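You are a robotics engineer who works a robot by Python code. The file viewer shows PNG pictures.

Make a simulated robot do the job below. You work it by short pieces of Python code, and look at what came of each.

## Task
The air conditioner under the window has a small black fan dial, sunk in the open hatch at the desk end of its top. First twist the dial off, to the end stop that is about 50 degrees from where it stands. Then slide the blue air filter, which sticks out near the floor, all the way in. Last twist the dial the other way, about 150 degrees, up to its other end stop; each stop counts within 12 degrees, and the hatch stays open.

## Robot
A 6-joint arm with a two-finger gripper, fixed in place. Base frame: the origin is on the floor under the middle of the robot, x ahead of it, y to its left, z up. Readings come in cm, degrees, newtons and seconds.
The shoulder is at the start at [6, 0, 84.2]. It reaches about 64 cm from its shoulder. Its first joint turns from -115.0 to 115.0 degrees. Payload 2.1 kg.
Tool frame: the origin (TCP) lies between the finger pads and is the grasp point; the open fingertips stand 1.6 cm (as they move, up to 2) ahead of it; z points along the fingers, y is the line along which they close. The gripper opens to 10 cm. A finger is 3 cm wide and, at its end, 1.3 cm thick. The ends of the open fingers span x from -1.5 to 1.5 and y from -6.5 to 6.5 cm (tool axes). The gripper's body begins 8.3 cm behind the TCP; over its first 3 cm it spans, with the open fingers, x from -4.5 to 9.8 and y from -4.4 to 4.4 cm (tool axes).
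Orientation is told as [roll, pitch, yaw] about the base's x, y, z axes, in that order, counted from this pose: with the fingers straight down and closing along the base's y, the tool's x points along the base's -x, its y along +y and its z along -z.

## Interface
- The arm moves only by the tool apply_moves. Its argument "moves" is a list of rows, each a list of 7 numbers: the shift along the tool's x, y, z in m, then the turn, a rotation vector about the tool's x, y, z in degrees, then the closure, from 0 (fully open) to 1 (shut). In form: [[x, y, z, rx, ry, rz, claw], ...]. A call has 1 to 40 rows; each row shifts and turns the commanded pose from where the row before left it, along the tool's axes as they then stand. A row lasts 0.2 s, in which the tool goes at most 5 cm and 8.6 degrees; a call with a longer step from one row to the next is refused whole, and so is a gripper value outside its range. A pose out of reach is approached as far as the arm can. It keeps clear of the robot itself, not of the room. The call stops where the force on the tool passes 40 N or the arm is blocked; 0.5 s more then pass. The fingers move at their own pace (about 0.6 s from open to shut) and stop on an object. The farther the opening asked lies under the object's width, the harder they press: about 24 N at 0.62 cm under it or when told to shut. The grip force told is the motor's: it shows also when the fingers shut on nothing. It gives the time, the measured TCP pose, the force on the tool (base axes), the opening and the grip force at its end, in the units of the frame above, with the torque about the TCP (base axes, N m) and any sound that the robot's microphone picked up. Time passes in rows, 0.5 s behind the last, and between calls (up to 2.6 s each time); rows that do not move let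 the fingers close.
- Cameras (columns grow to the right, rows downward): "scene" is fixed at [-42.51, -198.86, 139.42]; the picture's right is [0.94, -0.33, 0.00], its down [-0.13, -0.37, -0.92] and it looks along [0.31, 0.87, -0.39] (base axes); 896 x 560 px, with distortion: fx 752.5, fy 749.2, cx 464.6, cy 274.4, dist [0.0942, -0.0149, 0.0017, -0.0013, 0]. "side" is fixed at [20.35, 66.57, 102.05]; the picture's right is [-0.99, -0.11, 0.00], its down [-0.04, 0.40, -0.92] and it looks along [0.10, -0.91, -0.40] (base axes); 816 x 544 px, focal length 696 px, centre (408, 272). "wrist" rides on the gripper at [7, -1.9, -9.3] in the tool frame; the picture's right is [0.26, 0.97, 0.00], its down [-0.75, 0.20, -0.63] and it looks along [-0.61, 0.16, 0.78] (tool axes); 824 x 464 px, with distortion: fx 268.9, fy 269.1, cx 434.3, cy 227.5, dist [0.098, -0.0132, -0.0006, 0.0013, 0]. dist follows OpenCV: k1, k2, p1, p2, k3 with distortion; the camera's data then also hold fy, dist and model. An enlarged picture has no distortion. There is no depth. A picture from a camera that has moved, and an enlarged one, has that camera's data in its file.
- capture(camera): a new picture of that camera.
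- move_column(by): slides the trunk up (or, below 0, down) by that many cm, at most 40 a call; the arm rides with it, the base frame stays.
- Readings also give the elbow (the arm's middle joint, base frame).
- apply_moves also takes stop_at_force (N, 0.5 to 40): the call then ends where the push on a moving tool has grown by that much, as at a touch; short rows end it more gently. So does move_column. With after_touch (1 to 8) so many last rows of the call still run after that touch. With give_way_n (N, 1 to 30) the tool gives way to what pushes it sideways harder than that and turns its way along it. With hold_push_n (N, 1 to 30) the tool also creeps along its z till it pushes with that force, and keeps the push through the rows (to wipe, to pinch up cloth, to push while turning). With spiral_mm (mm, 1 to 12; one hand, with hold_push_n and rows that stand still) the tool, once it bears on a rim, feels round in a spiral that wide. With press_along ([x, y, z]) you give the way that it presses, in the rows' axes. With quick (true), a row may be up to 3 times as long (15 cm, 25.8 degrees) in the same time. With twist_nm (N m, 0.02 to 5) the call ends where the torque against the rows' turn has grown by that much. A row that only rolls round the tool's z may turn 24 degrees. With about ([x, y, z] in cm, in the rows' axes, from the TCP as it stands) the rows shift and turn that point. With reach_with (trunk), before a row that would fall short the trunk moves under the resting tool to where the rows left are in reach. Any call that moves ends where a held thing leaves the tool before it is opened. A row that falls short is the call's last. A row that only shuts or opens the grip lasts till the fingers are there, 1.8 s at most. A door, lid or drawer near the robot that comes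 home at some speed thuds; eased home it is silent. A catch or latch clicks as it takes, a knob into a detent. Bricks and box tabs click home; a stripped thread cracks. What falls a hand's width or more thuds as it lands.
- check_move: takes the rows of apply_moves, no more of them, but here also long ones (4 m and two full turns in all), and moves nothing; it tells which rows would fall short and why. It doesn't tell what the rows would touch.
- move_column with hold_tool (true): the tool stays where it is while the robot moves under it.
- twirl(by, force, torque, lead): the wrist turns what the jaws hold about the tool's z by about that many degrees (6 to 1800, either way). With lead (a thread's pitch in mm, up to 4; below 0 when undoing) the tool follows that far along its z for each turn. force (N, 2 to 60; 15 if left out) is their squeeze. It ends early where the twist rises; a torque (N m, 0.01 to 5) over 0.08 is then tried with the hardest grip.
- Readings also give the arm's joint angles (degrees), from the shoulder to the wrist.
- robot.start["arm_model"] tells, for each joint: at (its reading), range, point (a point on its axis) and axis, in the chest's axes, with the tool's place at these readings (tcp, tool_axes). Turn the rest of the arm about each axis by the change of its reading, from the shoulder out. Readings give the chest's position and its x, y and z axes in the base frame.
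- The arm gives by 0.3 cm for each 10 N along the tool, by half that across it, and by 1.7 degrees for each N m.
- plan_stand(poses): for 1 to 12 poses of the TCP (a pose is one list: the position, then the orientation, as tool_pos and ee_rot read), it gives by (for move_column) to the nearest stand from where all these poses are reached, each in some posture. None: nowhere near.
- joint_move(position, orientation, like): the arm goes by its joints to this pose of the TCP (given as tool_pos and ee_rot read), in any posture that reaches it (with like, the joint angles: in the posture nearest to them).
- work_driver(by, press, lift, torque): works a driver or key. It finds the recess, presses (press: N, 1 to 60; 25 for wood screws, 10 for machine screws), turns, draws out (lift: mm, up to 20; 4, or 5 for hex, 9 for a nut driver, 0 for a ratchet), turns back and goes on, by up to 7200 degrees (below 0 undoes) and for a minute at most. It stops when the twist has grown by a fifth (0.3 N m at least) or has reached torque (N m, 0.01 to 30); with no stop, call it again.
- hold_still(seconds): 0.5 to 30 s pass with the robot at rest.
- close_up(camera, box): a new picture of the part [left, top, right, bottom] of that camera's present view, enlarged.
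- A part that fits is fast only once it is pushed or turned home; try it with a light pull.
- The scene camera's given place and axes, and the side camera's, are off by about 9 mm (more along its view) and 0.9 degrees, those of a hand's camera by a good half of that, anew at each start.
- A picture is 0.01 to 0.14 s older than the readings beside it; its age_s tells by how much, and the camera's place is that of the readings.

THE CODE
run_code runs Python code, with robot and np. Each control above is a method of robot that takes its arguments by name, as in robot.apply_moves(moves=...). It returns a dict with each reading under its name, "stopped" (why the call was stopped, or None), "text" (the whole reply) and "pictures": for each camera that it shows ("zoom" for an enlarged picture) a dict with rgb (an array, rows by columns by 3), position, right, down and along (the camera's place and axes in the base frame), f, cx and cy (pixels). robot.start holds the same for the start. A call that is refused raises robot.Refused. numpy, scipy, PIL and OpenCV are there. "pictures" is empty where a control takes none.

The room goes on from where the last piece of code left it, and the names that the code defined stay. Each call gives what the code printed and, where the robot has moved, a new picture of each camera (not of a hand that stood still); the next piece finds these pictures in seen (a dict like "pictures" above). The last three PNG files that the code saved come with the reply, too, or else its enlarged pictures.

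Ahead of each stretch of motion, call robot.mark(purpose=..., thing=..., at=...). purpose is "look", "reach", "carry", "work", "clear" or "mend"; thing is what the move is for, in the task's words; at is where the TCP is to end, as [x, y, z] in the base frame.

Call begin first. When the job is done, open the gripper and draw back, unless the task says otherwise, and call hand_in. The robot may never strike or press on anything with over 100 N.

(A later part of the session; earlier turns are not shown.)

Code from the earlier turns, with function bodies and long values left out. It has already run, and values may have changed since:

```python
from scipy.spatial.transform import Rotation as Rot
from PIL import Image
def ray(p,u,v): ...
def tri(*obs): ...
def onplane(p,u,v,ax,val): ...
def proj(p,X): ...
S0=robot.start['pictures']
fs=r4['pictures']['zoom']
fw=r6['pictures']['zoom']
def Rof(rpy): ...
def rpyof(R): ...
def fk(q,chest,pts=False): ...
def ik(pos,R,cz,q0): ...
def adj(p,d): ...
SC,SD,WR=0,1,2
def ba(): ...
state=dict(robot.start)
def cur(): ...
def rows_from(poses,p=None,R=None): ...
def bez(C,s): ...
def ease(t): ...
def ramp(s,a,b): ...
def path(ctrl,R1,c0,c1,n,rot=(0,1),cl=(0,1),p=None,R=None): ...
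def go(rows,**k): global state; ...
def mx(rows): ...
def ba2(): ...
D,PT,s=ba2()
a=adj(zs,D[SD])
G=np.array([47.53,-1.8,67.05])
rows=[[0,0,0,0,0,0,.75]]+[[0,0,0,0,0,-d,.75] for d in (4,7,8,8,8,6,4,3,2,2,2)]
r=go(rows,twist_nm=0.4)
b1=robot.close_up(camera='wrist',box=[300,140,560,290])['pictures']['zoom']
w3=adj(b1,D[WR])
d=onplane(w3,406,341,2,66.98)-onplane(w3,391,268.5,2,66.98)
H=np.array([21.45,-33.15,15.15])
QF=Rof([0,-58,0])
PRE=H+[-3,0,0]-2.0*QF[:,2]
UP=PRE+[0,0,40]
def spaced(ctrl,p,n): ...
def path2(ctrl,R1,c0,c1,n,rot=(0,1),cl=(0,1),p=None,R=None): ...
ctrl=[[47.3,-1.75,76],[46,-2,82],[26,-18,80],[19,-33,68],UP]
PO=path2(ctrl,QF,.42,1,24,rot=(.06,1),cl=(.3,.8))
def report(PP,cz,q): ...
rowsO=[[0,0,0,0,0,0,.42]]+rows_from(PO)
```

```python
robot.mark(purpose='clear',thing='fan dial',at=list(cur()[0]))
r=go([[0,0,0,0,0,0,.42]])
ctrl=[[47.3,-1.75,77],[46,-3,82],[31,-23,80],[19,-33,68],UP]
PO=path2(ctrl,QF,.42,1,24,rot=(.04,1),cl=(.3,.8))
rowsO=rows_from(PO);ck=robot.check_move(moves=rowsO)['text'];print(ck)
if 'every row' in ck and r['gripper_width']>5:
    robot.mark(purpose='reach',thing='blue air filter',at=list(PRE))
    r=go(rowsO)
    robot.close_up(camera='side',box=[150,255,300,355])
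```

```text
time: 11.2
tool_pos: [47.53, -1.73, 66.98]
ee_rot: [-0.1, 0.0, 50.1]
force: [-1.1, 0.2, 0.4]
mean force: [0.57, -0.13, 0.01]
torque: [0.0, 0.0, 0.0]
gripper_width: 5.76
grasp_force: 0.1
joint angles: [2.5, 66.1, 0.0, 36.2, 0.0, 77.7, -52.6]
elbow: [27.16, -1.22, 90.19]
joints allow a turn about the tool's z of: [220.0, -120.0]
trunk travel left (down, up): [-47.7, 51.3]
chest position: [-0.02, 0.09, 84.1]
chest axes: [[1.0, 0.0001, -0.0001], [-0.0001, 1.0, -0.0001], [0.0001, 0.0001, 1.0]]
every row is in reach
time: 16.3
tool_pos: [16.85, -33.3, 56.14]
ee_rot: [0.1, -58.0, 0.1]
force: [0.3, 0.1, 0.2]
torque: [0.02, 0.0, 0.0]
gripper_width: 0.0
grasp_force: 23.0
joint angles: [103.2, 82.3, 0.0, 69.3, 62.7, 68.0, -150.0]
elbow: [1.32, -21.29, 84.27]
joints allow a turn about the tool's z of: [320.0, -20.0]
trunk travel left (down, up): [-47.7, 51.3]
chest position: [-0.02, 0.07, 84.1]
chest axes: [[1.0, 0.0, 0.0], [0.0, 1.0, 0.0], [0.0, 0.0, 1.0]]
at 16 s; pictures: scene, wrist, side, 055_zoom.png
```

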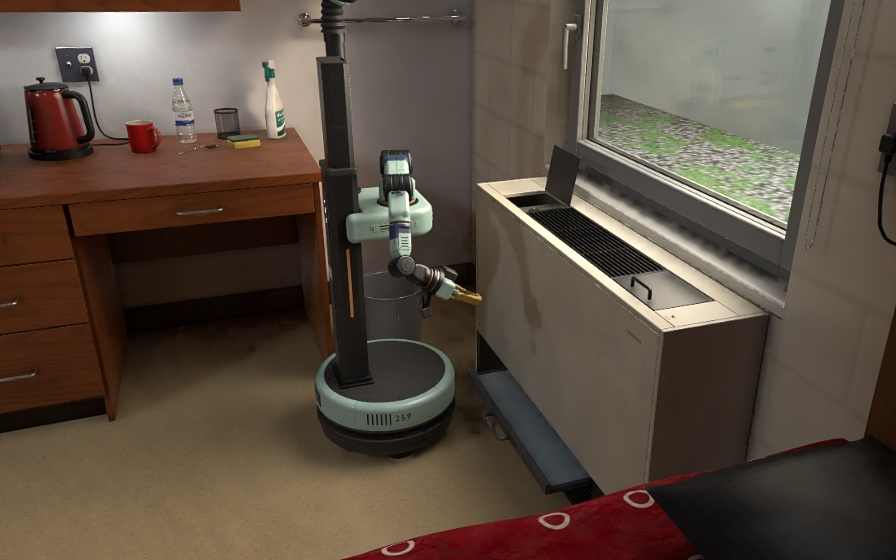

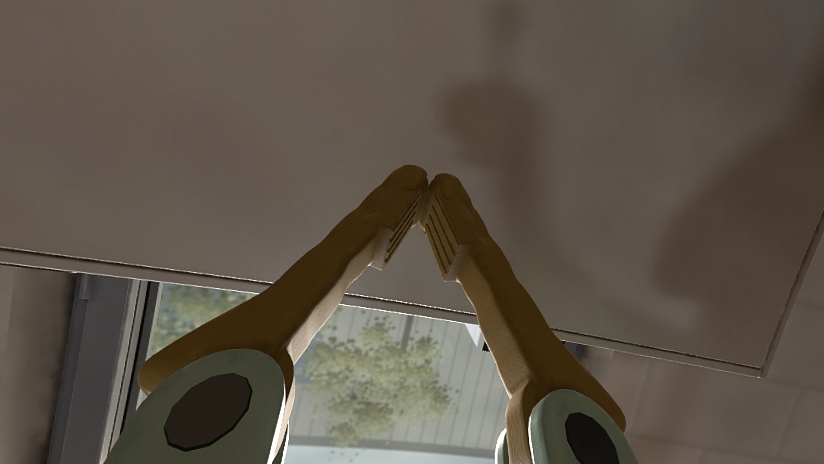

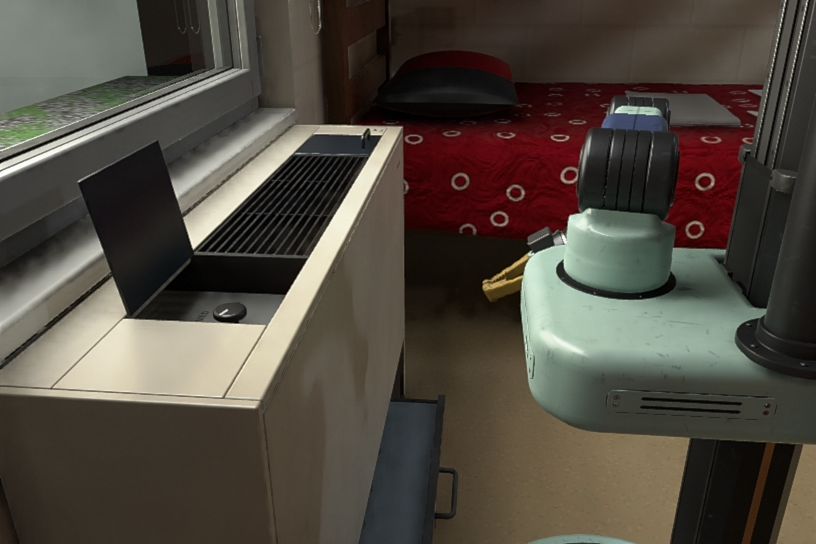

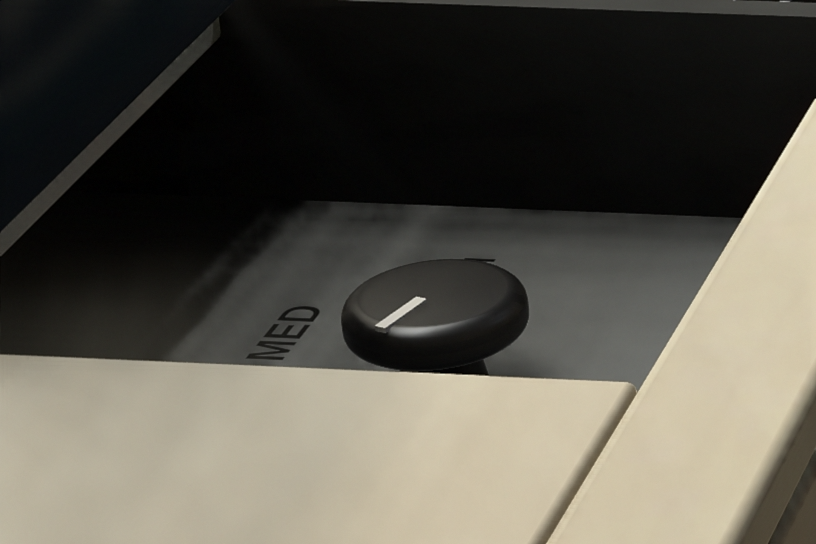

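```python
sc=adj(S0['scene'],D[SC]);sd=adj(S0['side'],D[SD]);wr0=adj(S0['wrist'],D[WR])
d=onplane(a,381,326,2,66.98)-onplane(a,421,297,2,66.98);print('pointer',np.degrees(np.arctan2(d[1],d[0])))
desk=onplane(sc,112,420,2,0);print('desk front',desk)
print('bin rim',onplane(sc,395,299,2,30),onplane(wr0,692,95,2,30))
be=onplane(wr0,487,5,2,18);print('base edge',be,np.linalg.norm(be[:2]))
if desk[1]>20 and np.linalg.norm(be[:2])<25:
    robot.mark(purpose='reach',thing='blue air filter',at=list(PRE))
    state=robot.move_column(by=-40);print(state['text'])
    f1=robot.close_up(camera='wrist',box=[250,100,610,300])['pictures']['zoom']
    f2=robot.close_up(camera='side',box=[380,420,560,544])['pictures']['zoom']
    f3=robot.close_up(camera='scene',box=[420,370,580,470])['pictures']['zoom']
```

```text
pointer 74.63974924511919
desk front [-81.38  32.25   0.  ]
bin rim [10.25 27.35 30.  ] [20.18 32.1  30.  ]
base edge [ 16.03 -15.38  18.  ] 22.214982279723476
time: 21.6
tool_pos: [16.83, -33.27, 16.3]
ee_rot: [0.0, -57.8, 0.1]
force: [-0.4, 0.4, 0.4]
torque: [0.04, 0.03, -0.02]
gripper_width: 0.0
grasp_force: 23.1
joint angles: [103.1, 81.9, 0.0, 69.8, 62.8, 67.8, -150.1]
elbow: [0.96, -21.36, 44.33]
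trunk travel left (down, up): [-7.7, 91.3]
chest position: [0.02, 0.07, 44.27]
chest axes: [[1.0, 0.0, 0.0001], [0.0, 1.0, 0.0], [-0.0001, 0.0, 1.0]]
at 22 s; pictures: scene, wrist, side, 058_zoom.png, 059_zoom.png, 060_zoom.png
```

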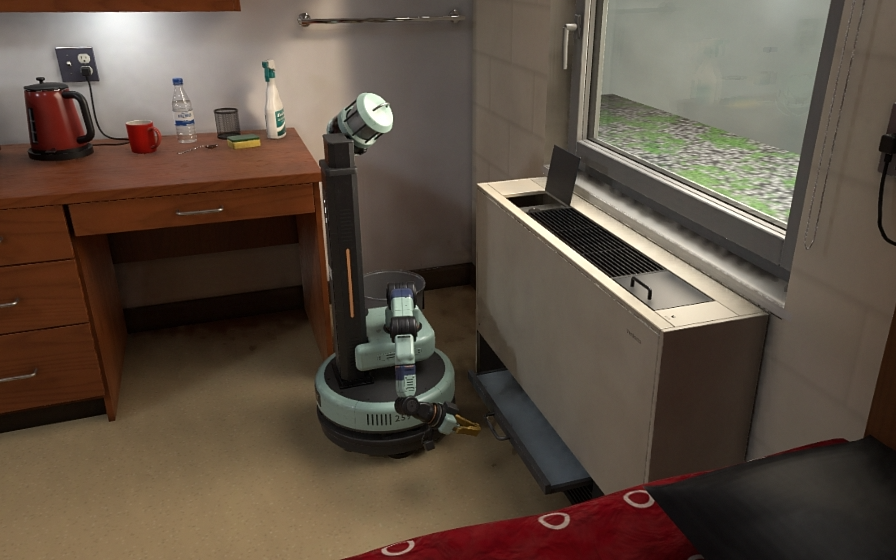

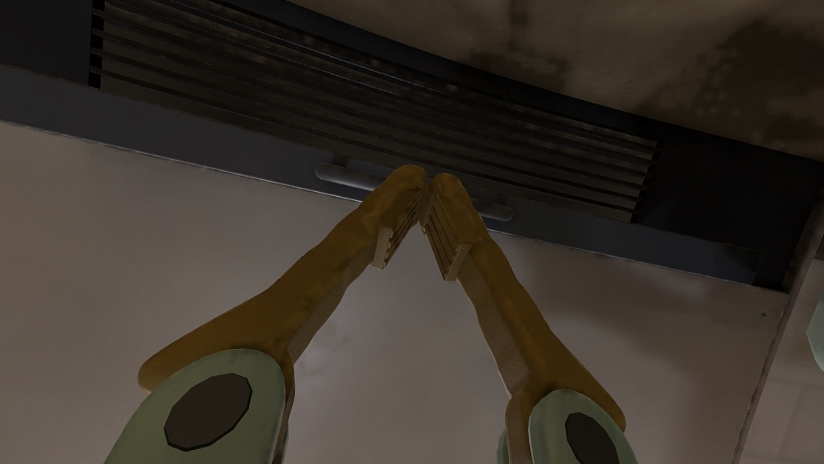

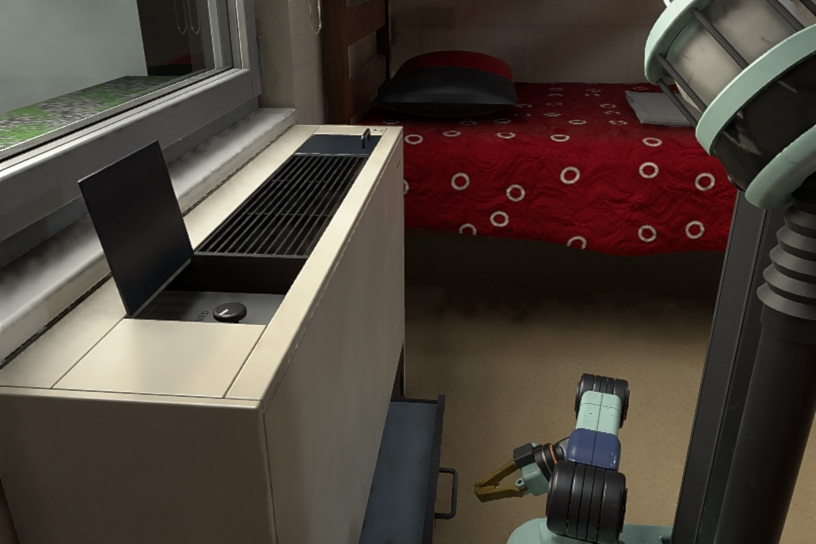

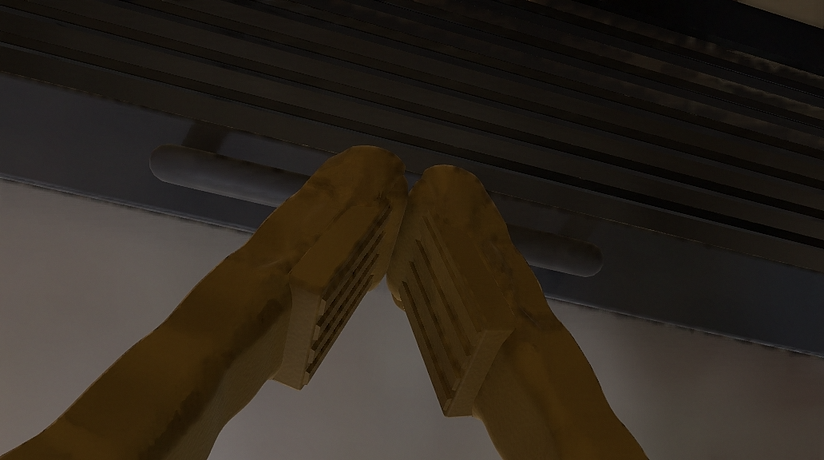

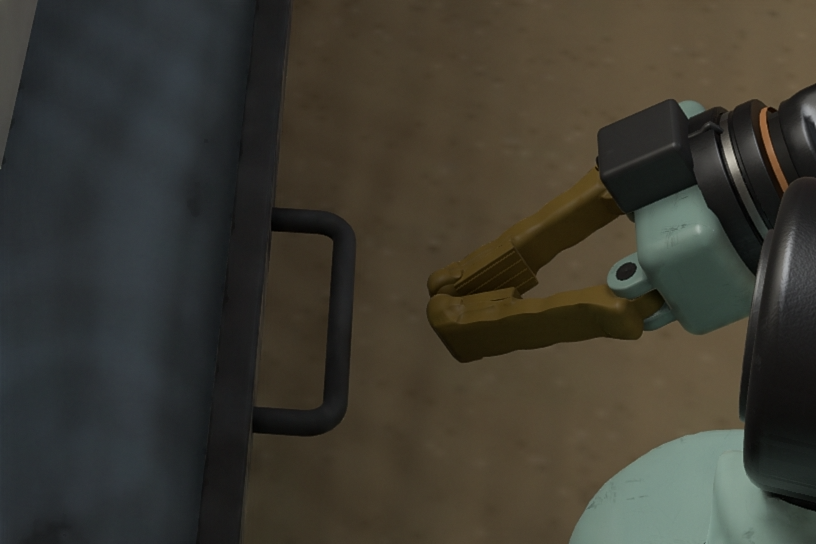

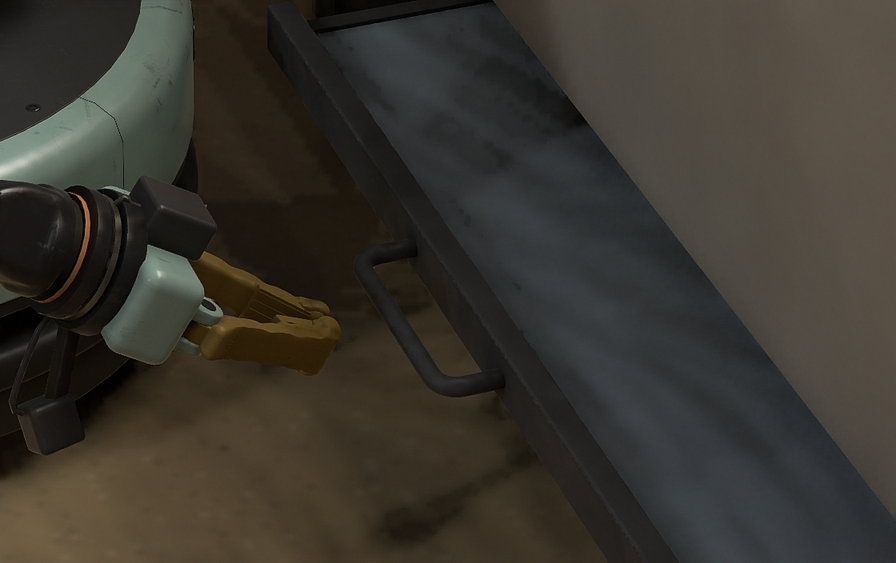

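```python
wf=adj(f1,D[WR])
print(onplane(wf,170,163,0,22.3),onplane(wf,585,259,0,22.3),onplane(wf,250,181,0,22.0),onplane(wf,545,250,0,22.0))
print('bar edges',onplane(wf,100,101,0,25.3),onplane(wf,100,199,0,25.3))
p,R=cur();print('tip',p+2*R[:,2])
rows=rows_from([(p+[d,0,0],R,1) for d in np.arange(1,20.1,1)]);print(robot.check_move(moves=rows)['text'])
```

```text
[ 22.3  -38.92  15.2 ] [ 22.3  -27.61  15.21] [ 22.   -36.89  15.19] [ 22.   -28.92  15.22]
bar edges [ 25.3  -41.85  13.89] [ 25.3  -41.4   16.65]
tip [ 18.52 -33.27  15.23]
every row is in reach
at 22 s; pictures: scene, wrist, side
```

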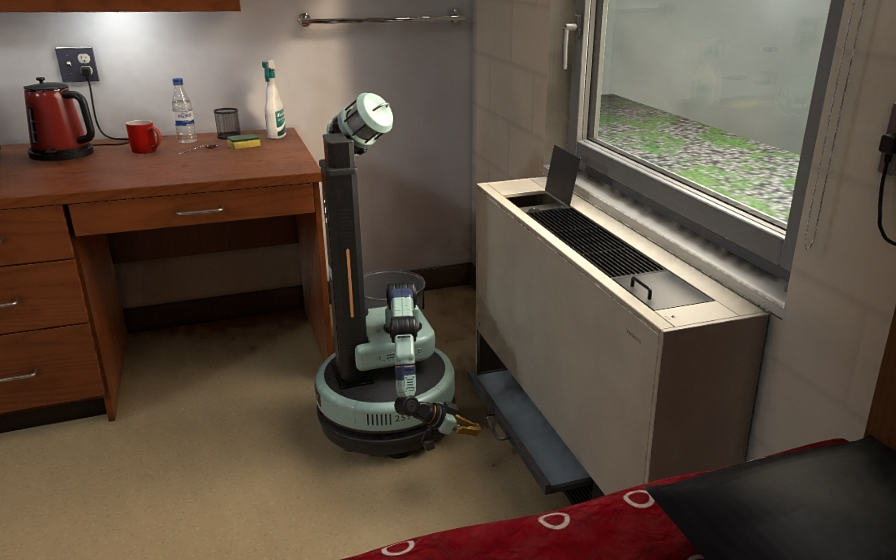

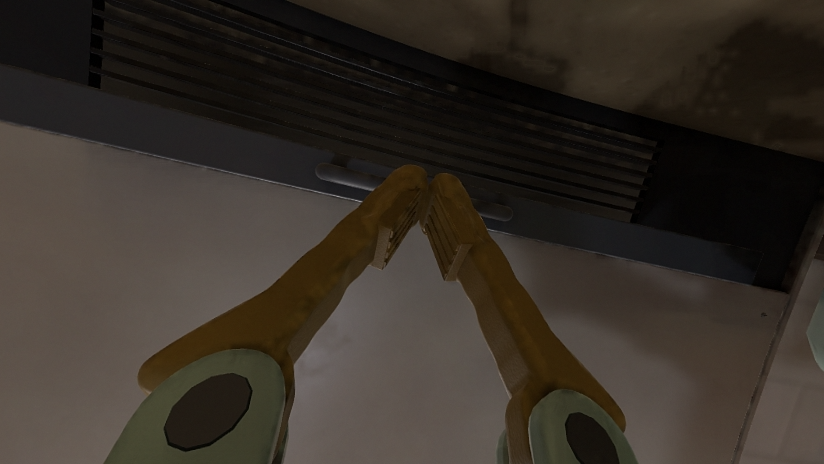

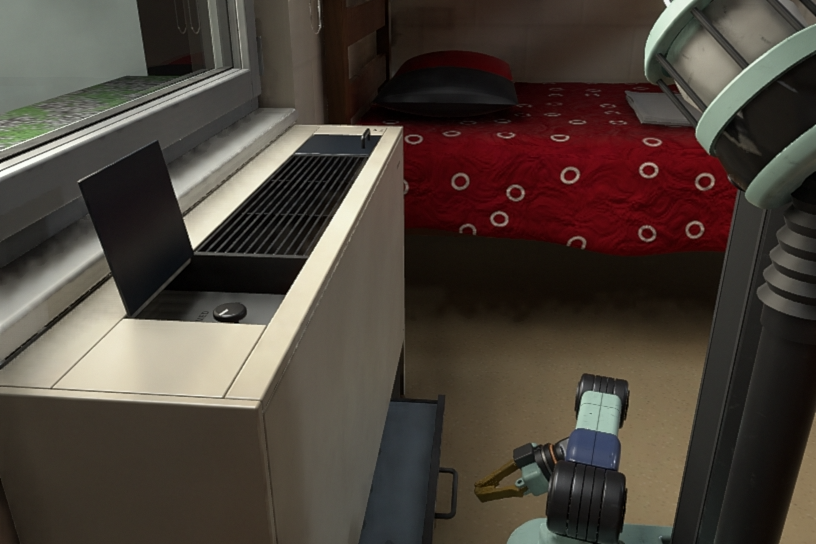

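```python
p,R=cur()
robot.mark(purpose='work',thing='blue air filter',at=list(p+[15,0,.15]))
rows=rows_from([(p+[d,0,.15*min(1,d/2)],R,1) for d in np.arange(.5,17.6,.5)])
r=go(rows,stop_at_force=22)
f1=robot.close_up(camera='wrist',box=[250,100,610,300])['pictures']['zoom']
f2=robot.close_up(camera='side',box=[320,380,540,544])['pictures']['zoom']
f3=robot.close_up(camera='scene',box=[440,350,640,520])['pictures']['zoom']
```

```text
time: 29.1
tool_pos: [32.67, -33.17, 16.48]
ee_rot: [-0.1, -57.5, 0.4]
force: [-6.9, -0.1, 1.3]
torque: [-0.01, 0.01, 0.02]
gripper_width: 0.0
grasp_force: 19.1
joint angles: [76.4, 81.3, 0.0, 70.1, 84.1, 55.7, -145.6]
elbow: [11.24, -21.24, 44.58]
joints allow a turn about the tool's z of: [310.0, -20.0]
trunk travel left (down, up): [-7.7, 91.3]
chest position: [0.03, 0.07, 44.28]
chest axes: [[1.0, 0.0008, 0.0003], [-0.0008, 1.0, -0.0001], [-0.0003, 0.0001, 1.0]]
stopped in row 35: the force on the tool changed by as much as was asked; the commanded pose now lies on the row's line, as far along as the tool got
at 29 s; pictures: scene, wrist, side, 065_zoom.png, 066_zoom.png, 067_zoom.png
```

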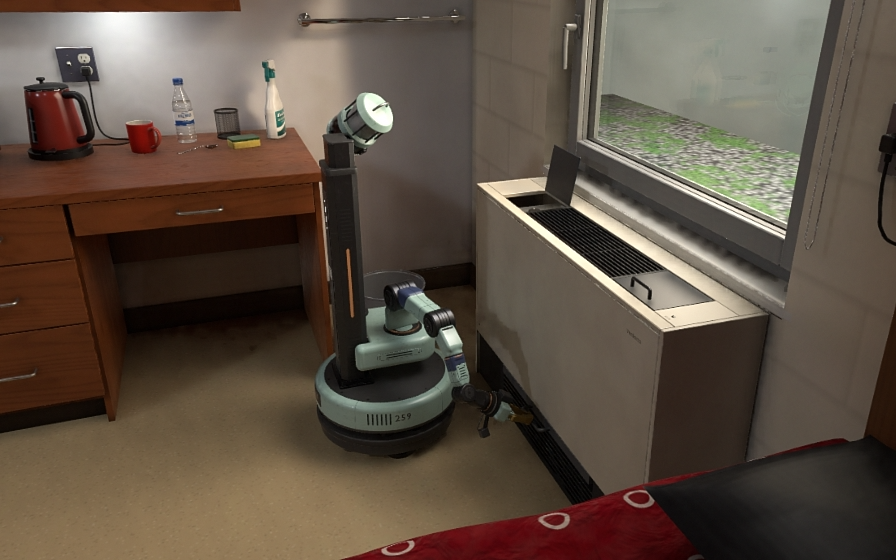

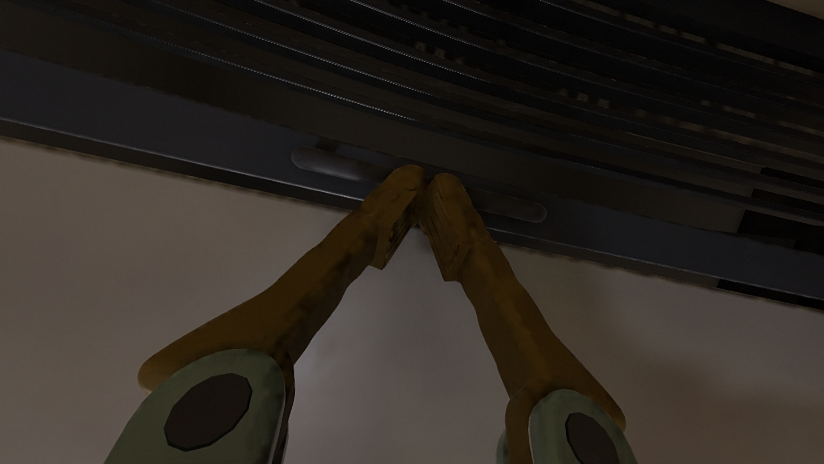

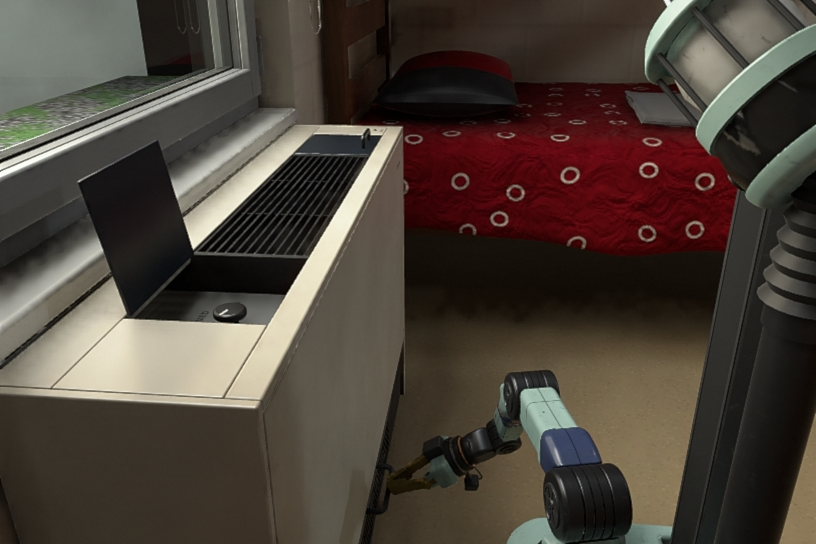

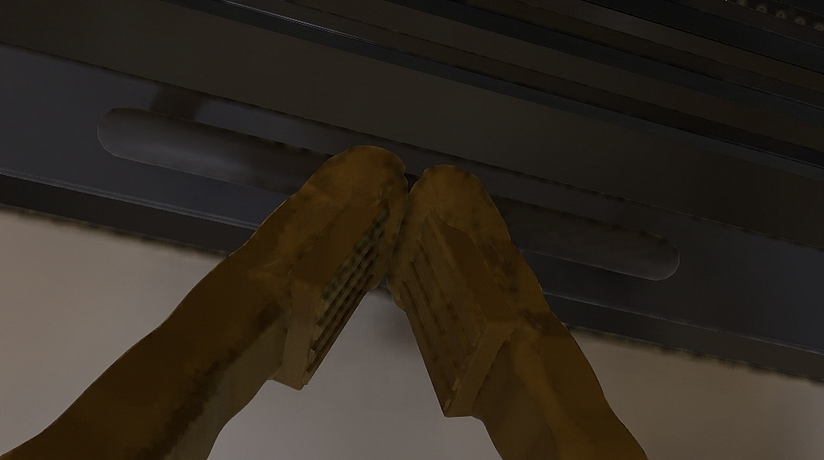

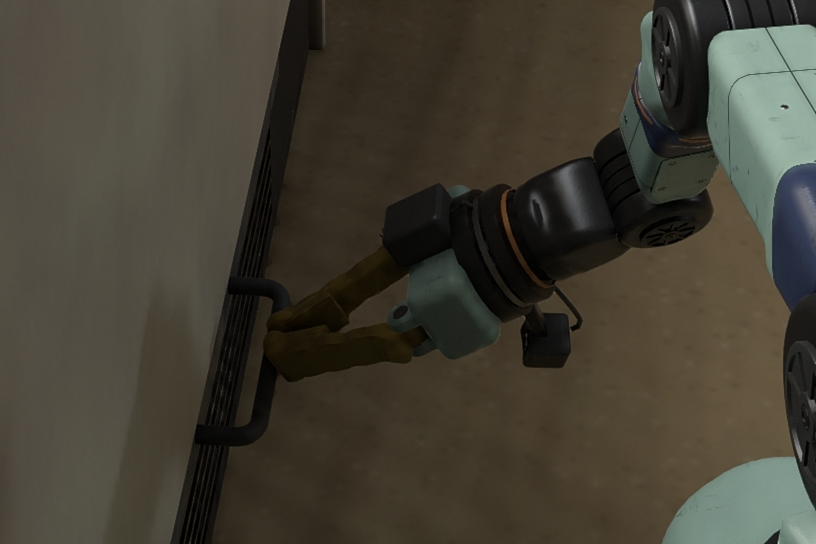

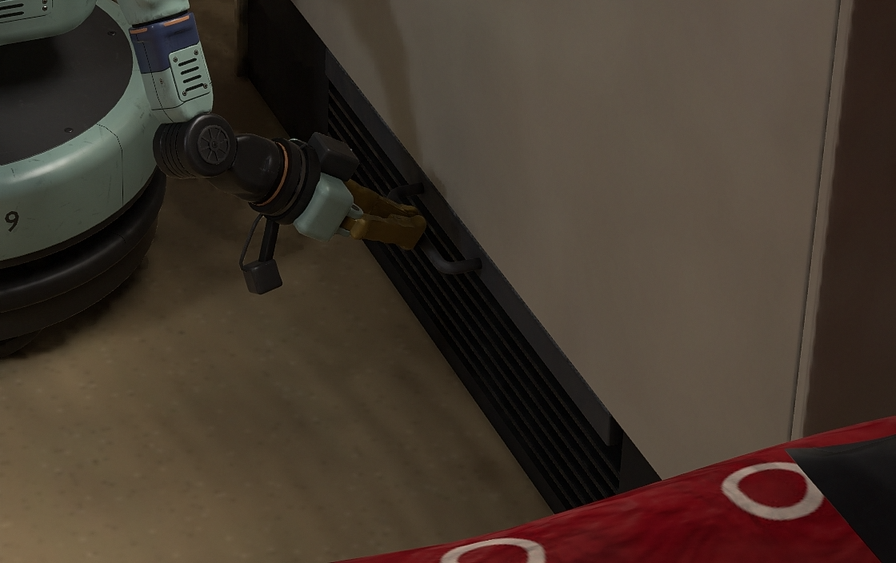

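```python
g1=robot.close_up(camera='scene',box=[530,410,630,480])['pictures']['zoom']
g2=robot.close_up(camera='wrist',box=[660,160,824,330])['pictures']['zoom']
def bright(p,name,g=.5):
    Image.fromarray((255*(p['rgb']/255.)**g*1.3).clip(0,255).astype('uint8')).save(name)
bright(g1,'g1.png');bright(g2,'g2.png');bright(f3,'g3.png')
b=adj(f3,D[SC]);s2=adj(f2,D[SD])
print('handle root',tri((b,480,264),(s2,229,286)),onplane(b,480,264,2,15.2))
print('plinth foot',onplane(b,549,508,2,0),onplane(b,400,296,2,0),onplane(s2,290,150,2,0),onplane(s2,213,530,2,0))
print('bar end bottom',onplane(b,607,447,2,13.9),onplane(b,607,447,1,-62.35))
```

```text
handle root (array([ 37.3 , -39.18,  15.08]), [0.03, 0.03]) [ 37.25 -39.32  15.2 ]
plinth foot [ 37.91 -52.72   0.  ] [ 37.89 -21.96   0.  ] [ 37.88 -72.92   0.  ] [ 38.04 -35.68   0.  ]
bar end bottom [ 37.14 -62.52  13.9 ] [ 37.24 -62.35  13.74]
at 29 s; pictures: g1.png, g2.png, g3.png
```

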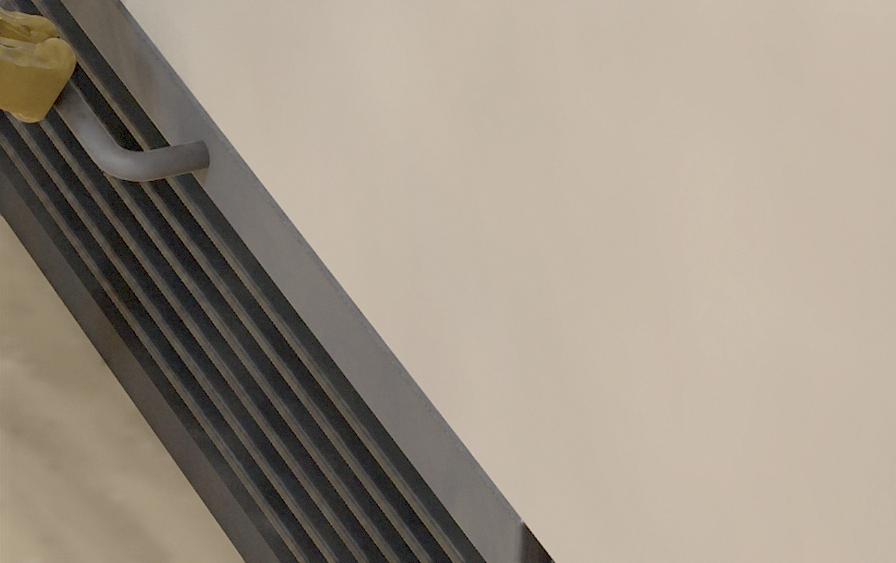

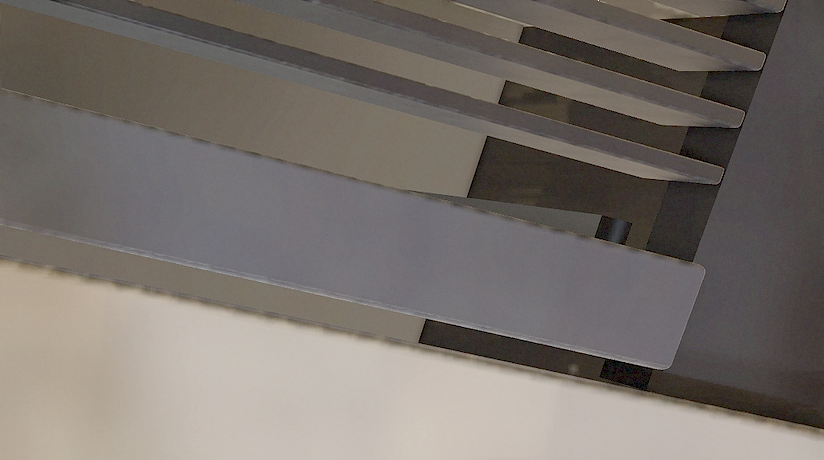

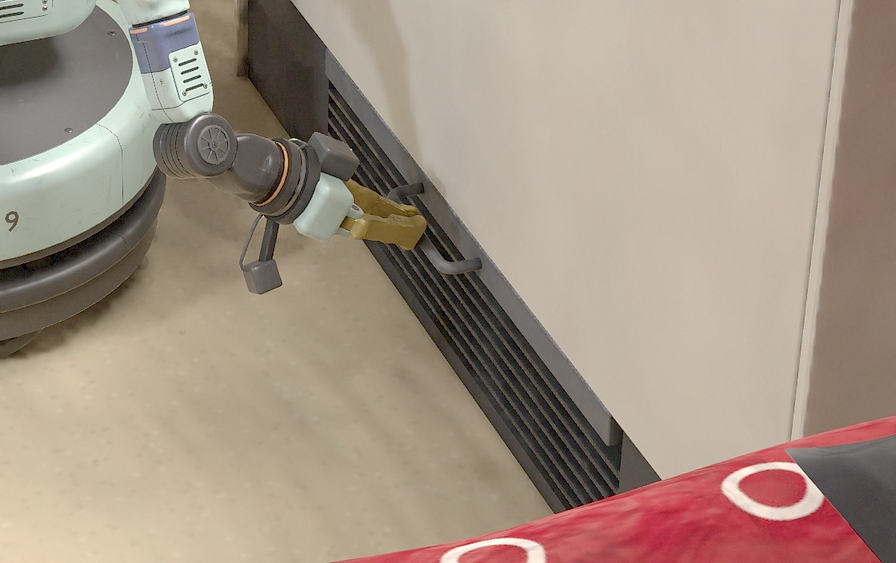

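```python
p,R=cur()
BK=np.array([26.5,-33,21])
robot.mark(purpose='clear',thing='blue air filter',at=list(BK))
rows=rows_from(path([[28,-33.15,16.7],BK],Rof([-3,-48,8]),1,.35,7,rot=(.15,1),cl=(.3,1)));print(mx(rows))
r=go(rows)
if r['stopped'] is None:
    G=np.array([47.53,-1.75,67.0])
    robot.mark(purpose='reach',thing='fan dial',at=list(G))
    state=robot.move_column(by=40);print(state['text'])
    Q75=Rot.from_euler('y',-2,degrees=True).as_matrix()@Rof([0,0,75])
    PI=path2([[26.5,-31,76],[36,-15,82],[46.5,-1.75,81],[47.1,-1.75,72.5]],Q75,.35,.35,20,rot=(0,.95))
    report(PI,state['chest position'][2],state['joint angles'])
    rowsI=rows_from(PI);print(mx(rowsI),robot.check_move(moves=rowsI)['text'])
    bright(robot.close_up(camera='scene',box=[440,350,640,520])['pictures']['zoom'],'g3.png')
```

```text
(np.float64(1.628213397715011), np.float64(2.7557905806122625))
time: 31.0
tool_pos: [26.53, -33.23, 20.99]
ee_rot: [-2.9, -48.5, 7.6]
force: [0.3, 0.2, 1.0]
torque: [0.01, -0.02, -0.01]
gripper_width: 6.47
grasp_force: 0.1
joint angles: [83.2, 64.7, 0.0, 82.5, 66.4, 54.7, -141.0]
elbow: [8.5, -21.01, 50.97]
joints allow a turn about the tool's z of: [310.0, -30.0]
trunk travel left (down, up): [-7.7, 91.3]
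chest position: [0.02, 0.07, 44.28]
chest axes: [[1.0, -0.0001, 0.0], [0.0001, 1.0, 0.0], [0.0, 0.0, 1.0]]
time: 36.3
tool_pos: [26.48, -33.06, 60.83]
ee_rot: [-2.9, -48.5, 7.8]
force: [-0.6, 0.1, -0.3]
torque: [-0.01, 0.01, 0.0]
gripper_width: 6.47
grasp_force: 0.0
joint angles: [83.2, 64.4, 0.0, 82.9, 66.5, 54.7, -141.1]
elbow: [8.24, -20.77, 90.82]
trunk travel left (down, up): [-47.7, 51.3]
chest position: [-0.08, 0.07, 84.04]
chest axes: [[1.0, 0.0, 0.0], [0.0, 1.0, 0.0001], [0.0, -0.0001, 1.0]]
[ 26.48 -33.    61.21] [ -3. -48.   9.] [  83.   64.    0.   83.   66.   55. -141.] 0.0 wr [ 10. -34.  76.] cam [ 13. -37.  61.] 0.35
[ 26.52 -32.8   62.34] [ -4. -47.  11.] [  83.   61.    0.   84.   64.   55. -140.] 0.0 wr [ 10. -34.  77.] cam [ 13. -37.  62.] 0.35
[ 26.67 -32.31  64.19] [ -6. -45.  14.] [  82.   56.    0.   86.   60.   55. -138.] 0.0 wr [ 11. -34.  80.] cam [ 13. -37.  64.] 0.35
[ 27.09 -31.32  66.66] [ -7. -43.  19.] [  79.   50.    0.   89.   56.   56. -135.] 0.0 wr [ 12. -34.  83.] cam [ 14. -37.  68.] 0.35
[ 27.83 -29.82  69.23] [ -9. -39.  24.] [  76.   43.    0.   92.   51.   56. -131.] 0.0 wr [ 14. -33.  86.] cam [ 15. -36.  71.] 0.35
[ 28.82 -28.    71.49] [-10. -36.  29.] [  72.   36.    0.   95.   46.   56. -128.] 0.0 wr [ 16. -31.  89.] cam [ 17. -35.  74.] 0.35
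[ 30.02 -25.94  73.43] [-10. -33.  34.] [  68.   31.    0.   96.   42.   56. -123.] 0.0 wr [ 18. -29.  92.] cam [ 19. -34.  77.] 0.35
[ 31.36 -23.7   75.05] [-11. -30.  38.] [  62.   26.    0.   97.   37.   57. -118.] 0.0 wr [ 20. -27.  94.] cam [ 21. -32.  79.] 0.35
[ 32.83 -21.35  76.38] [-11. -26.  42.] [  55.   22.    0.   97.   33.   57. -112.] 0.0 wr [ 23. -25.  96.] cam [ 23. -30.  81.] 0.35
[ 34.4  -18.93  77.43] [-10. -23.  46.] [  48.   20.    0.   96.   28.   58. -106.] 0.0 wr [ 26. -22.  97.] cam [ 26. -28.  83.] 0.35
[ 36.04 -16.45  78.22] [-10. -20.  50.] [  41.   19.    0.   93.   23.   60. -100.] 0.0 wr [ 29. -20.  99.] cam [ 28. -26.  85.] 0.35
[ 37.74 -13.95  78.73] [ -9. -16.  54.] [ 34.  20.   0.  89.  18.  62. -94.] 0.0 wr [ 31. -17. 100.] cam [ 31. -24.  86.] 0.35
[ 39.5  -11.44  78.97] [ -8. -13.  58.] [ 26.  23.   0.  83.  13.  65. -88.] 0.0 wr [ 34. -14. 100.] cam [ 34. -22.  87.] 0.35
[41.29 -8.95 78.87] [ -7. -10.  62.] [ 19.  27.   0.  76.   9.  69. -84.] 0.0 wr [ 37. -11. 100.] cam [ 37. -19.  87.] 0.35
[43.1  -6.52 78.37] [-6. -7. 66.] [ 13.  34.   0.  66.   6.  74. -80.] 0.0 wr [ 40.  -8. 100.] cam [ 40. -17.  87.] 0.35
[44.86 -4.25 77.29] [-4. -4. 70.] [  8.  42.   0.  54.   3.  79. -78.] 0.0 wr [43. -5. 99.] cam [ 42. -15.  87.] 0.35
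[46.2  -2.62 75.65] [-3. -1. 74.] [  4.  52.   0.  40.   1.  85. -78.] 0.0 wr [45. -3. 98.] cam [ 45. -13.  85.] 0.35
[46.86 -1.92 74.  ] [-2. -1. 75.] [  3.  57.   0.  35.   0.  86. -78.] 0.0 wr [46. -2. 96.] cam [ 46. -12.  84.] 0.35
[47.06 -1.76 72.88] [-2. -1. 75.] [  2.  57.   0.  37.   0.  84. -78.] 0.0 wr [46. -2. 95.] cam [ 46. -12.  83.] 0.35
[47.1  -1.75 72.5 ] [-2. -1. 75.] [  2.  57.   0.  38.   0.  83. -77.] 0.0 wr [46. -2. 94.] cam [ 46. -12.  82.] 0.35
(np.float64(3.072215430792066), np.float64(5.345733874876647)) every row is in reach
at 36 s; pictures: scene, wrist, side, g3.png
```

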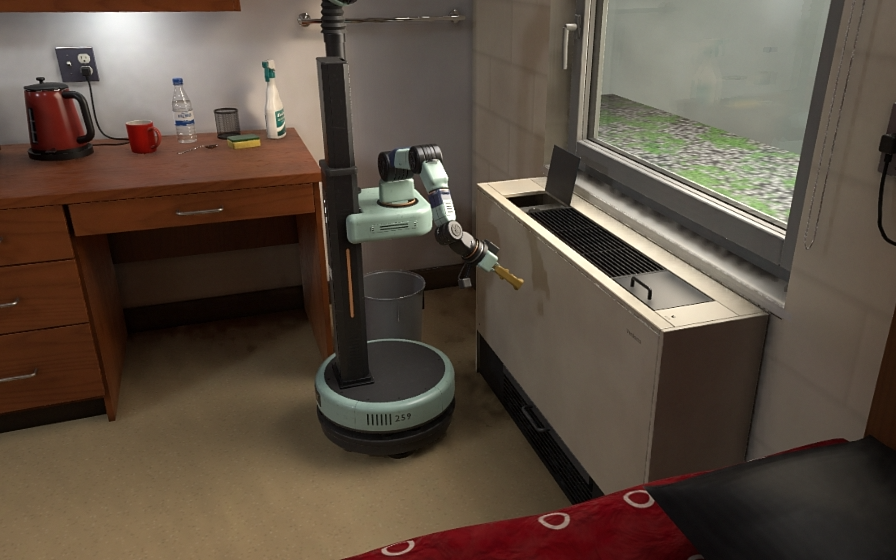

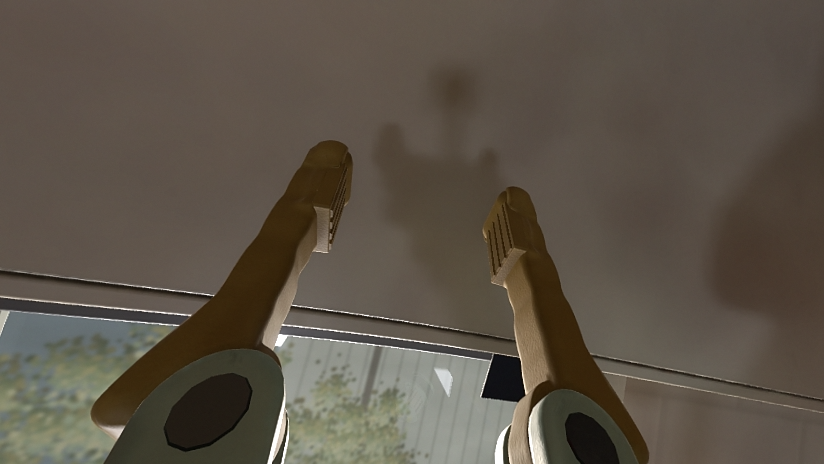

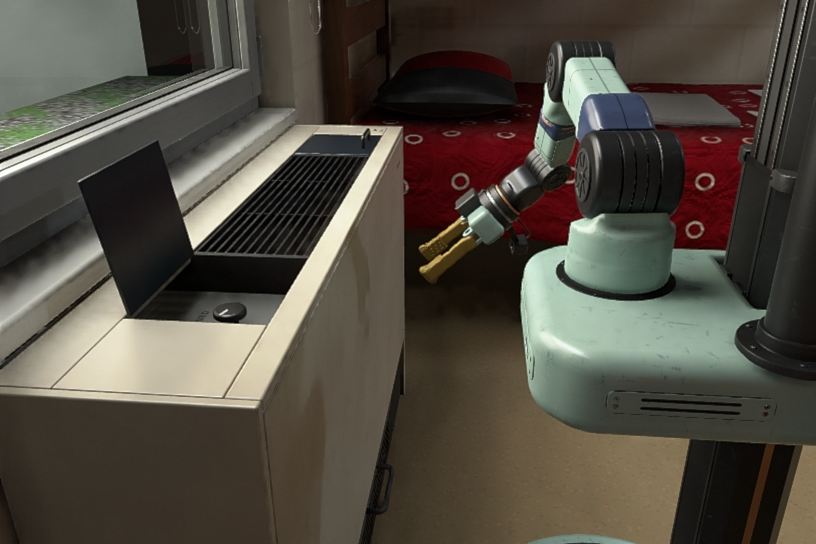

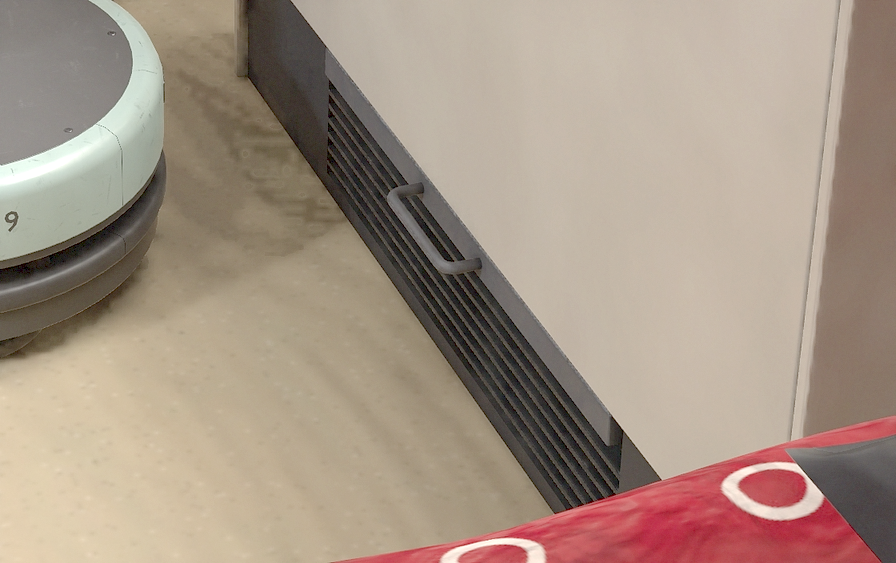

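```python
robot.mark(purpose='reach',thing='fan dial',at=list(G))
r=go(rowsI)
if r['stopped'] is None and np.linalg.norm(cur()[0]-[47.1,-1.75,72.5])<.6:
    r=go(rows_from(path([[47.5,-1.75,69.5],G+[0,0,.03]],Rof([0,0,75]),.35,.35,6)),stop_at_force=8)
b1=robot.close_up(camera='wrist',box=[300,140,560,290])['pictures']['zoom']
b2=robot.close_up(camera='side',box=[120,190,320,335])['pictures']['zoom']
```

```text
time: 40.8
tool_pos: [47.32, -1.93, 72.72]
ee_rot: [-1.9, -0.2, 74.9]
force: [0.1, -0.3, 0.2]
torque: [-0.01, -0.04, -0.04]
gripper_width: 6.47
grasp_force: 0.2
joint angles: [2.6, 59.6, 0.0, 32.7, -0.1, 85.7, -77.6]
elbow: [26.22, -0.98, 92.54]
joints allow a turn about the tool's z of: [250.0, -90.0]
trunk travel left (down, up): [-47.7, 51.3]
chest position: [-0.08, 0.09, 84.04]
chest axes: [[1.0, 0.0, 0.0], [0.0, 1.0, -0.0001], [0.0, 0.0001, 1.0]]
time: 43.5
tool_pos: [47.53, -1.71, 66.97]
ee_rot: [0.3, -0.4, 75.0]
force: [0.0, 0.6, 0.7]
torque: [0.01, 0.01, -0.03]
gripper_width: 6.47
grasp_force: 0.1
joint angles: [2.5, 66.5, 0.0, 35.3, 0.5, 78.4, -77.6]
elbow: [27.42, -1.06, 89.74]
joints allow a turn about the tool's z of: [250.0, -90.0]
trunk travel left (down, up): [-47.7, 51.3]
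chest position: [-0.07, 0.09, 84.04]
chest axes: [[1.0, 0.0, -0.0002], [0.0, 1.0, -0.0001], [0.0002, 0.0001, 1.0]]
at 44 s; pictures: scene, wrist, side, 078_zoom.png, 079_zoom.png
```

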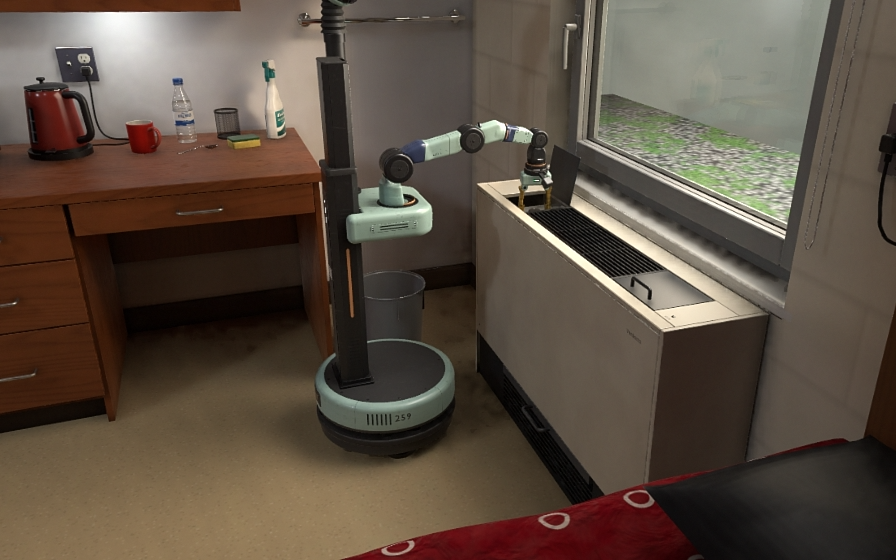

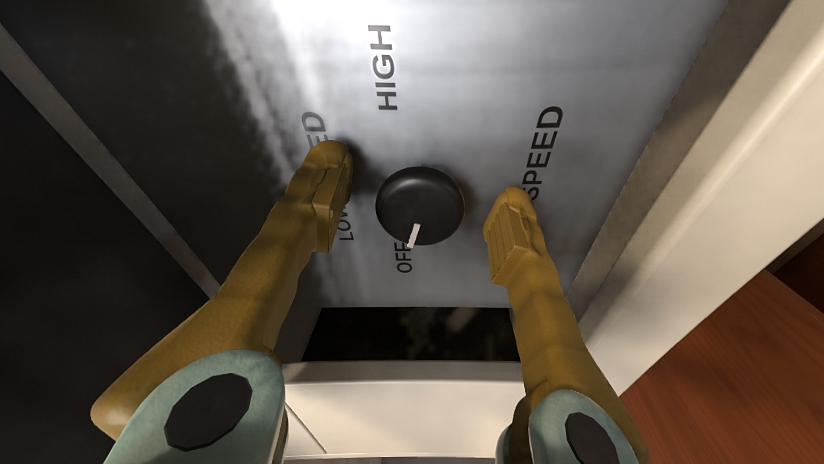

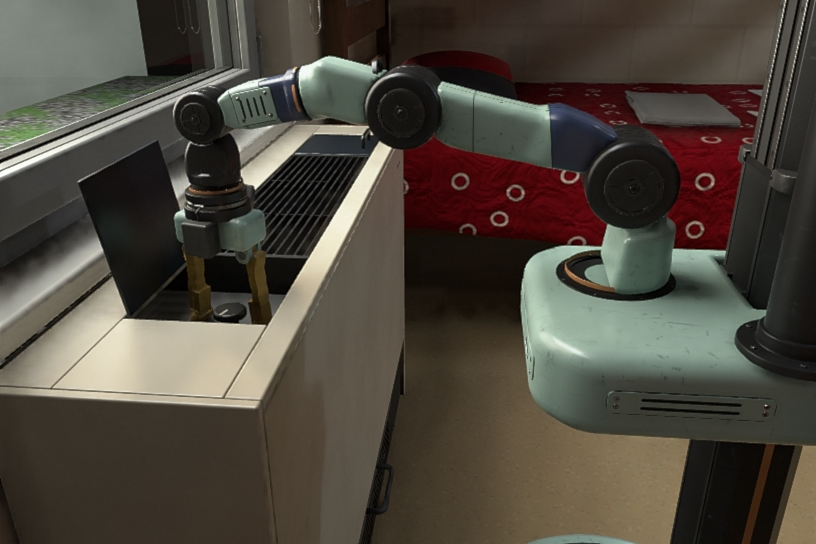

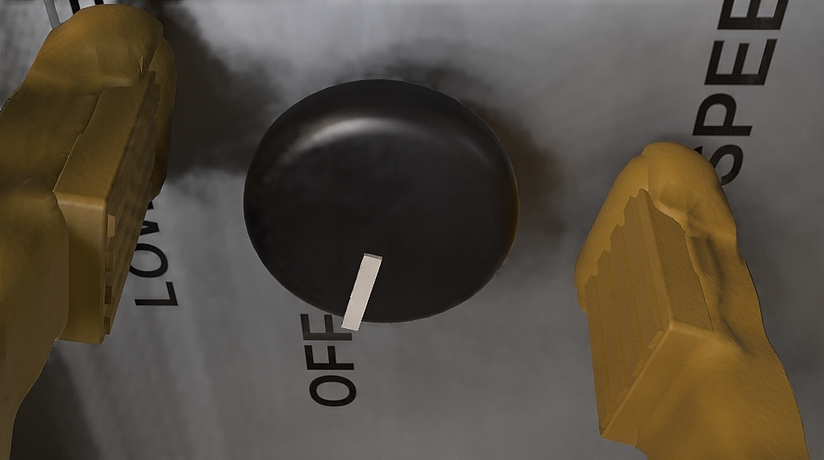

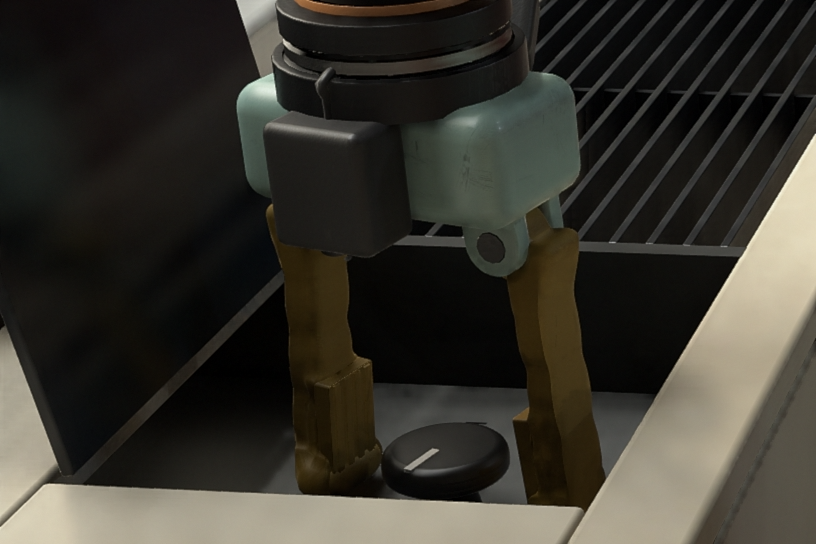

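```python
robot.mark(purpose='reach',thing='fan dial',at=list(G))
r=go([[0.001,0,0,0,0,0,.75],[0,0,0,0,0,0,.75]])
if 3<r['gripper_width']<3.7 and r['grasp_force']>15:
    robot.mark(purpose='work',thing='fan dial',at=list(G))
    steps=[4,8]+[11]*10+[9,7,5,3,2,2,2,2,2];print(sum(steps))
    r=go([[0,0,0,0,0,d,.75] for d in steps],twist_nm=0.4)
b1=robot.close_up(camera='wrist',box=[300,140,560,290])['pictures']['zoom']
b2=robot.close_up(camera='side',box=[150,255,300,355])['pictures']['zoom']
```

```text
time: 44.4
tool_pos: [47.66, -1.77, 66.96]
ee_rot: [0.2, -0.5, 75.1]
force: [3.5, -0.7, -0.1]
torque: [-0.02, -0.04, 0.0]
gripper_width: 3.27
grasp_force: 18.1
joint angles: [2.7, 66.4, 0.0, 35.4, 0.5, 78.2, -77.7]
elbow: [27.36, -0.99, 90.03]
joints allow a turn about the tool's z of: [250.0, -90.0]
trunk travel left (down, up): [-47.7, 51.3]
chest position: [0.15, 0.05, 84.12]
chest axes: [[1.0, -0.0001, -0.0008], [0.0001, 1.0, 0.0], [0.0008, 0.0, 1.0]]
156
time: 48.7
tool_pos: [47.68, -1.66, 66.84]
ee_rot: [0.1, 0.2, -73.5]
force: [-0.3, -0.1, 0.0]
torque: [-0.01, 0.02, -0.03]
gripper_width: 3.27
grasp_force: 23.7
joint angles: [2.5, 66.9, 0.0, 34.5, 0.3, 78.5, 71.1]
elbow: [27.34, -0.88, 89.98]
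joints allow a turn about the tool's z of: [100.0, -240.0]
trunk travel left (down, up): [-47.6, 51.4]
chest position: [0.09, -0.09, 84.1]
chest axes: [[1.0, -0.0002, 0.0], [0.0002, 1.0, -0.0001], [0.0, 0.0001, 1.0]]
stopped in row 20: the torque grew by the amount asked; the commanded pose is now the measured one
at 49 s; pictures: scene, wrist, side, 083_zoom.png, 084_zoom.png
```

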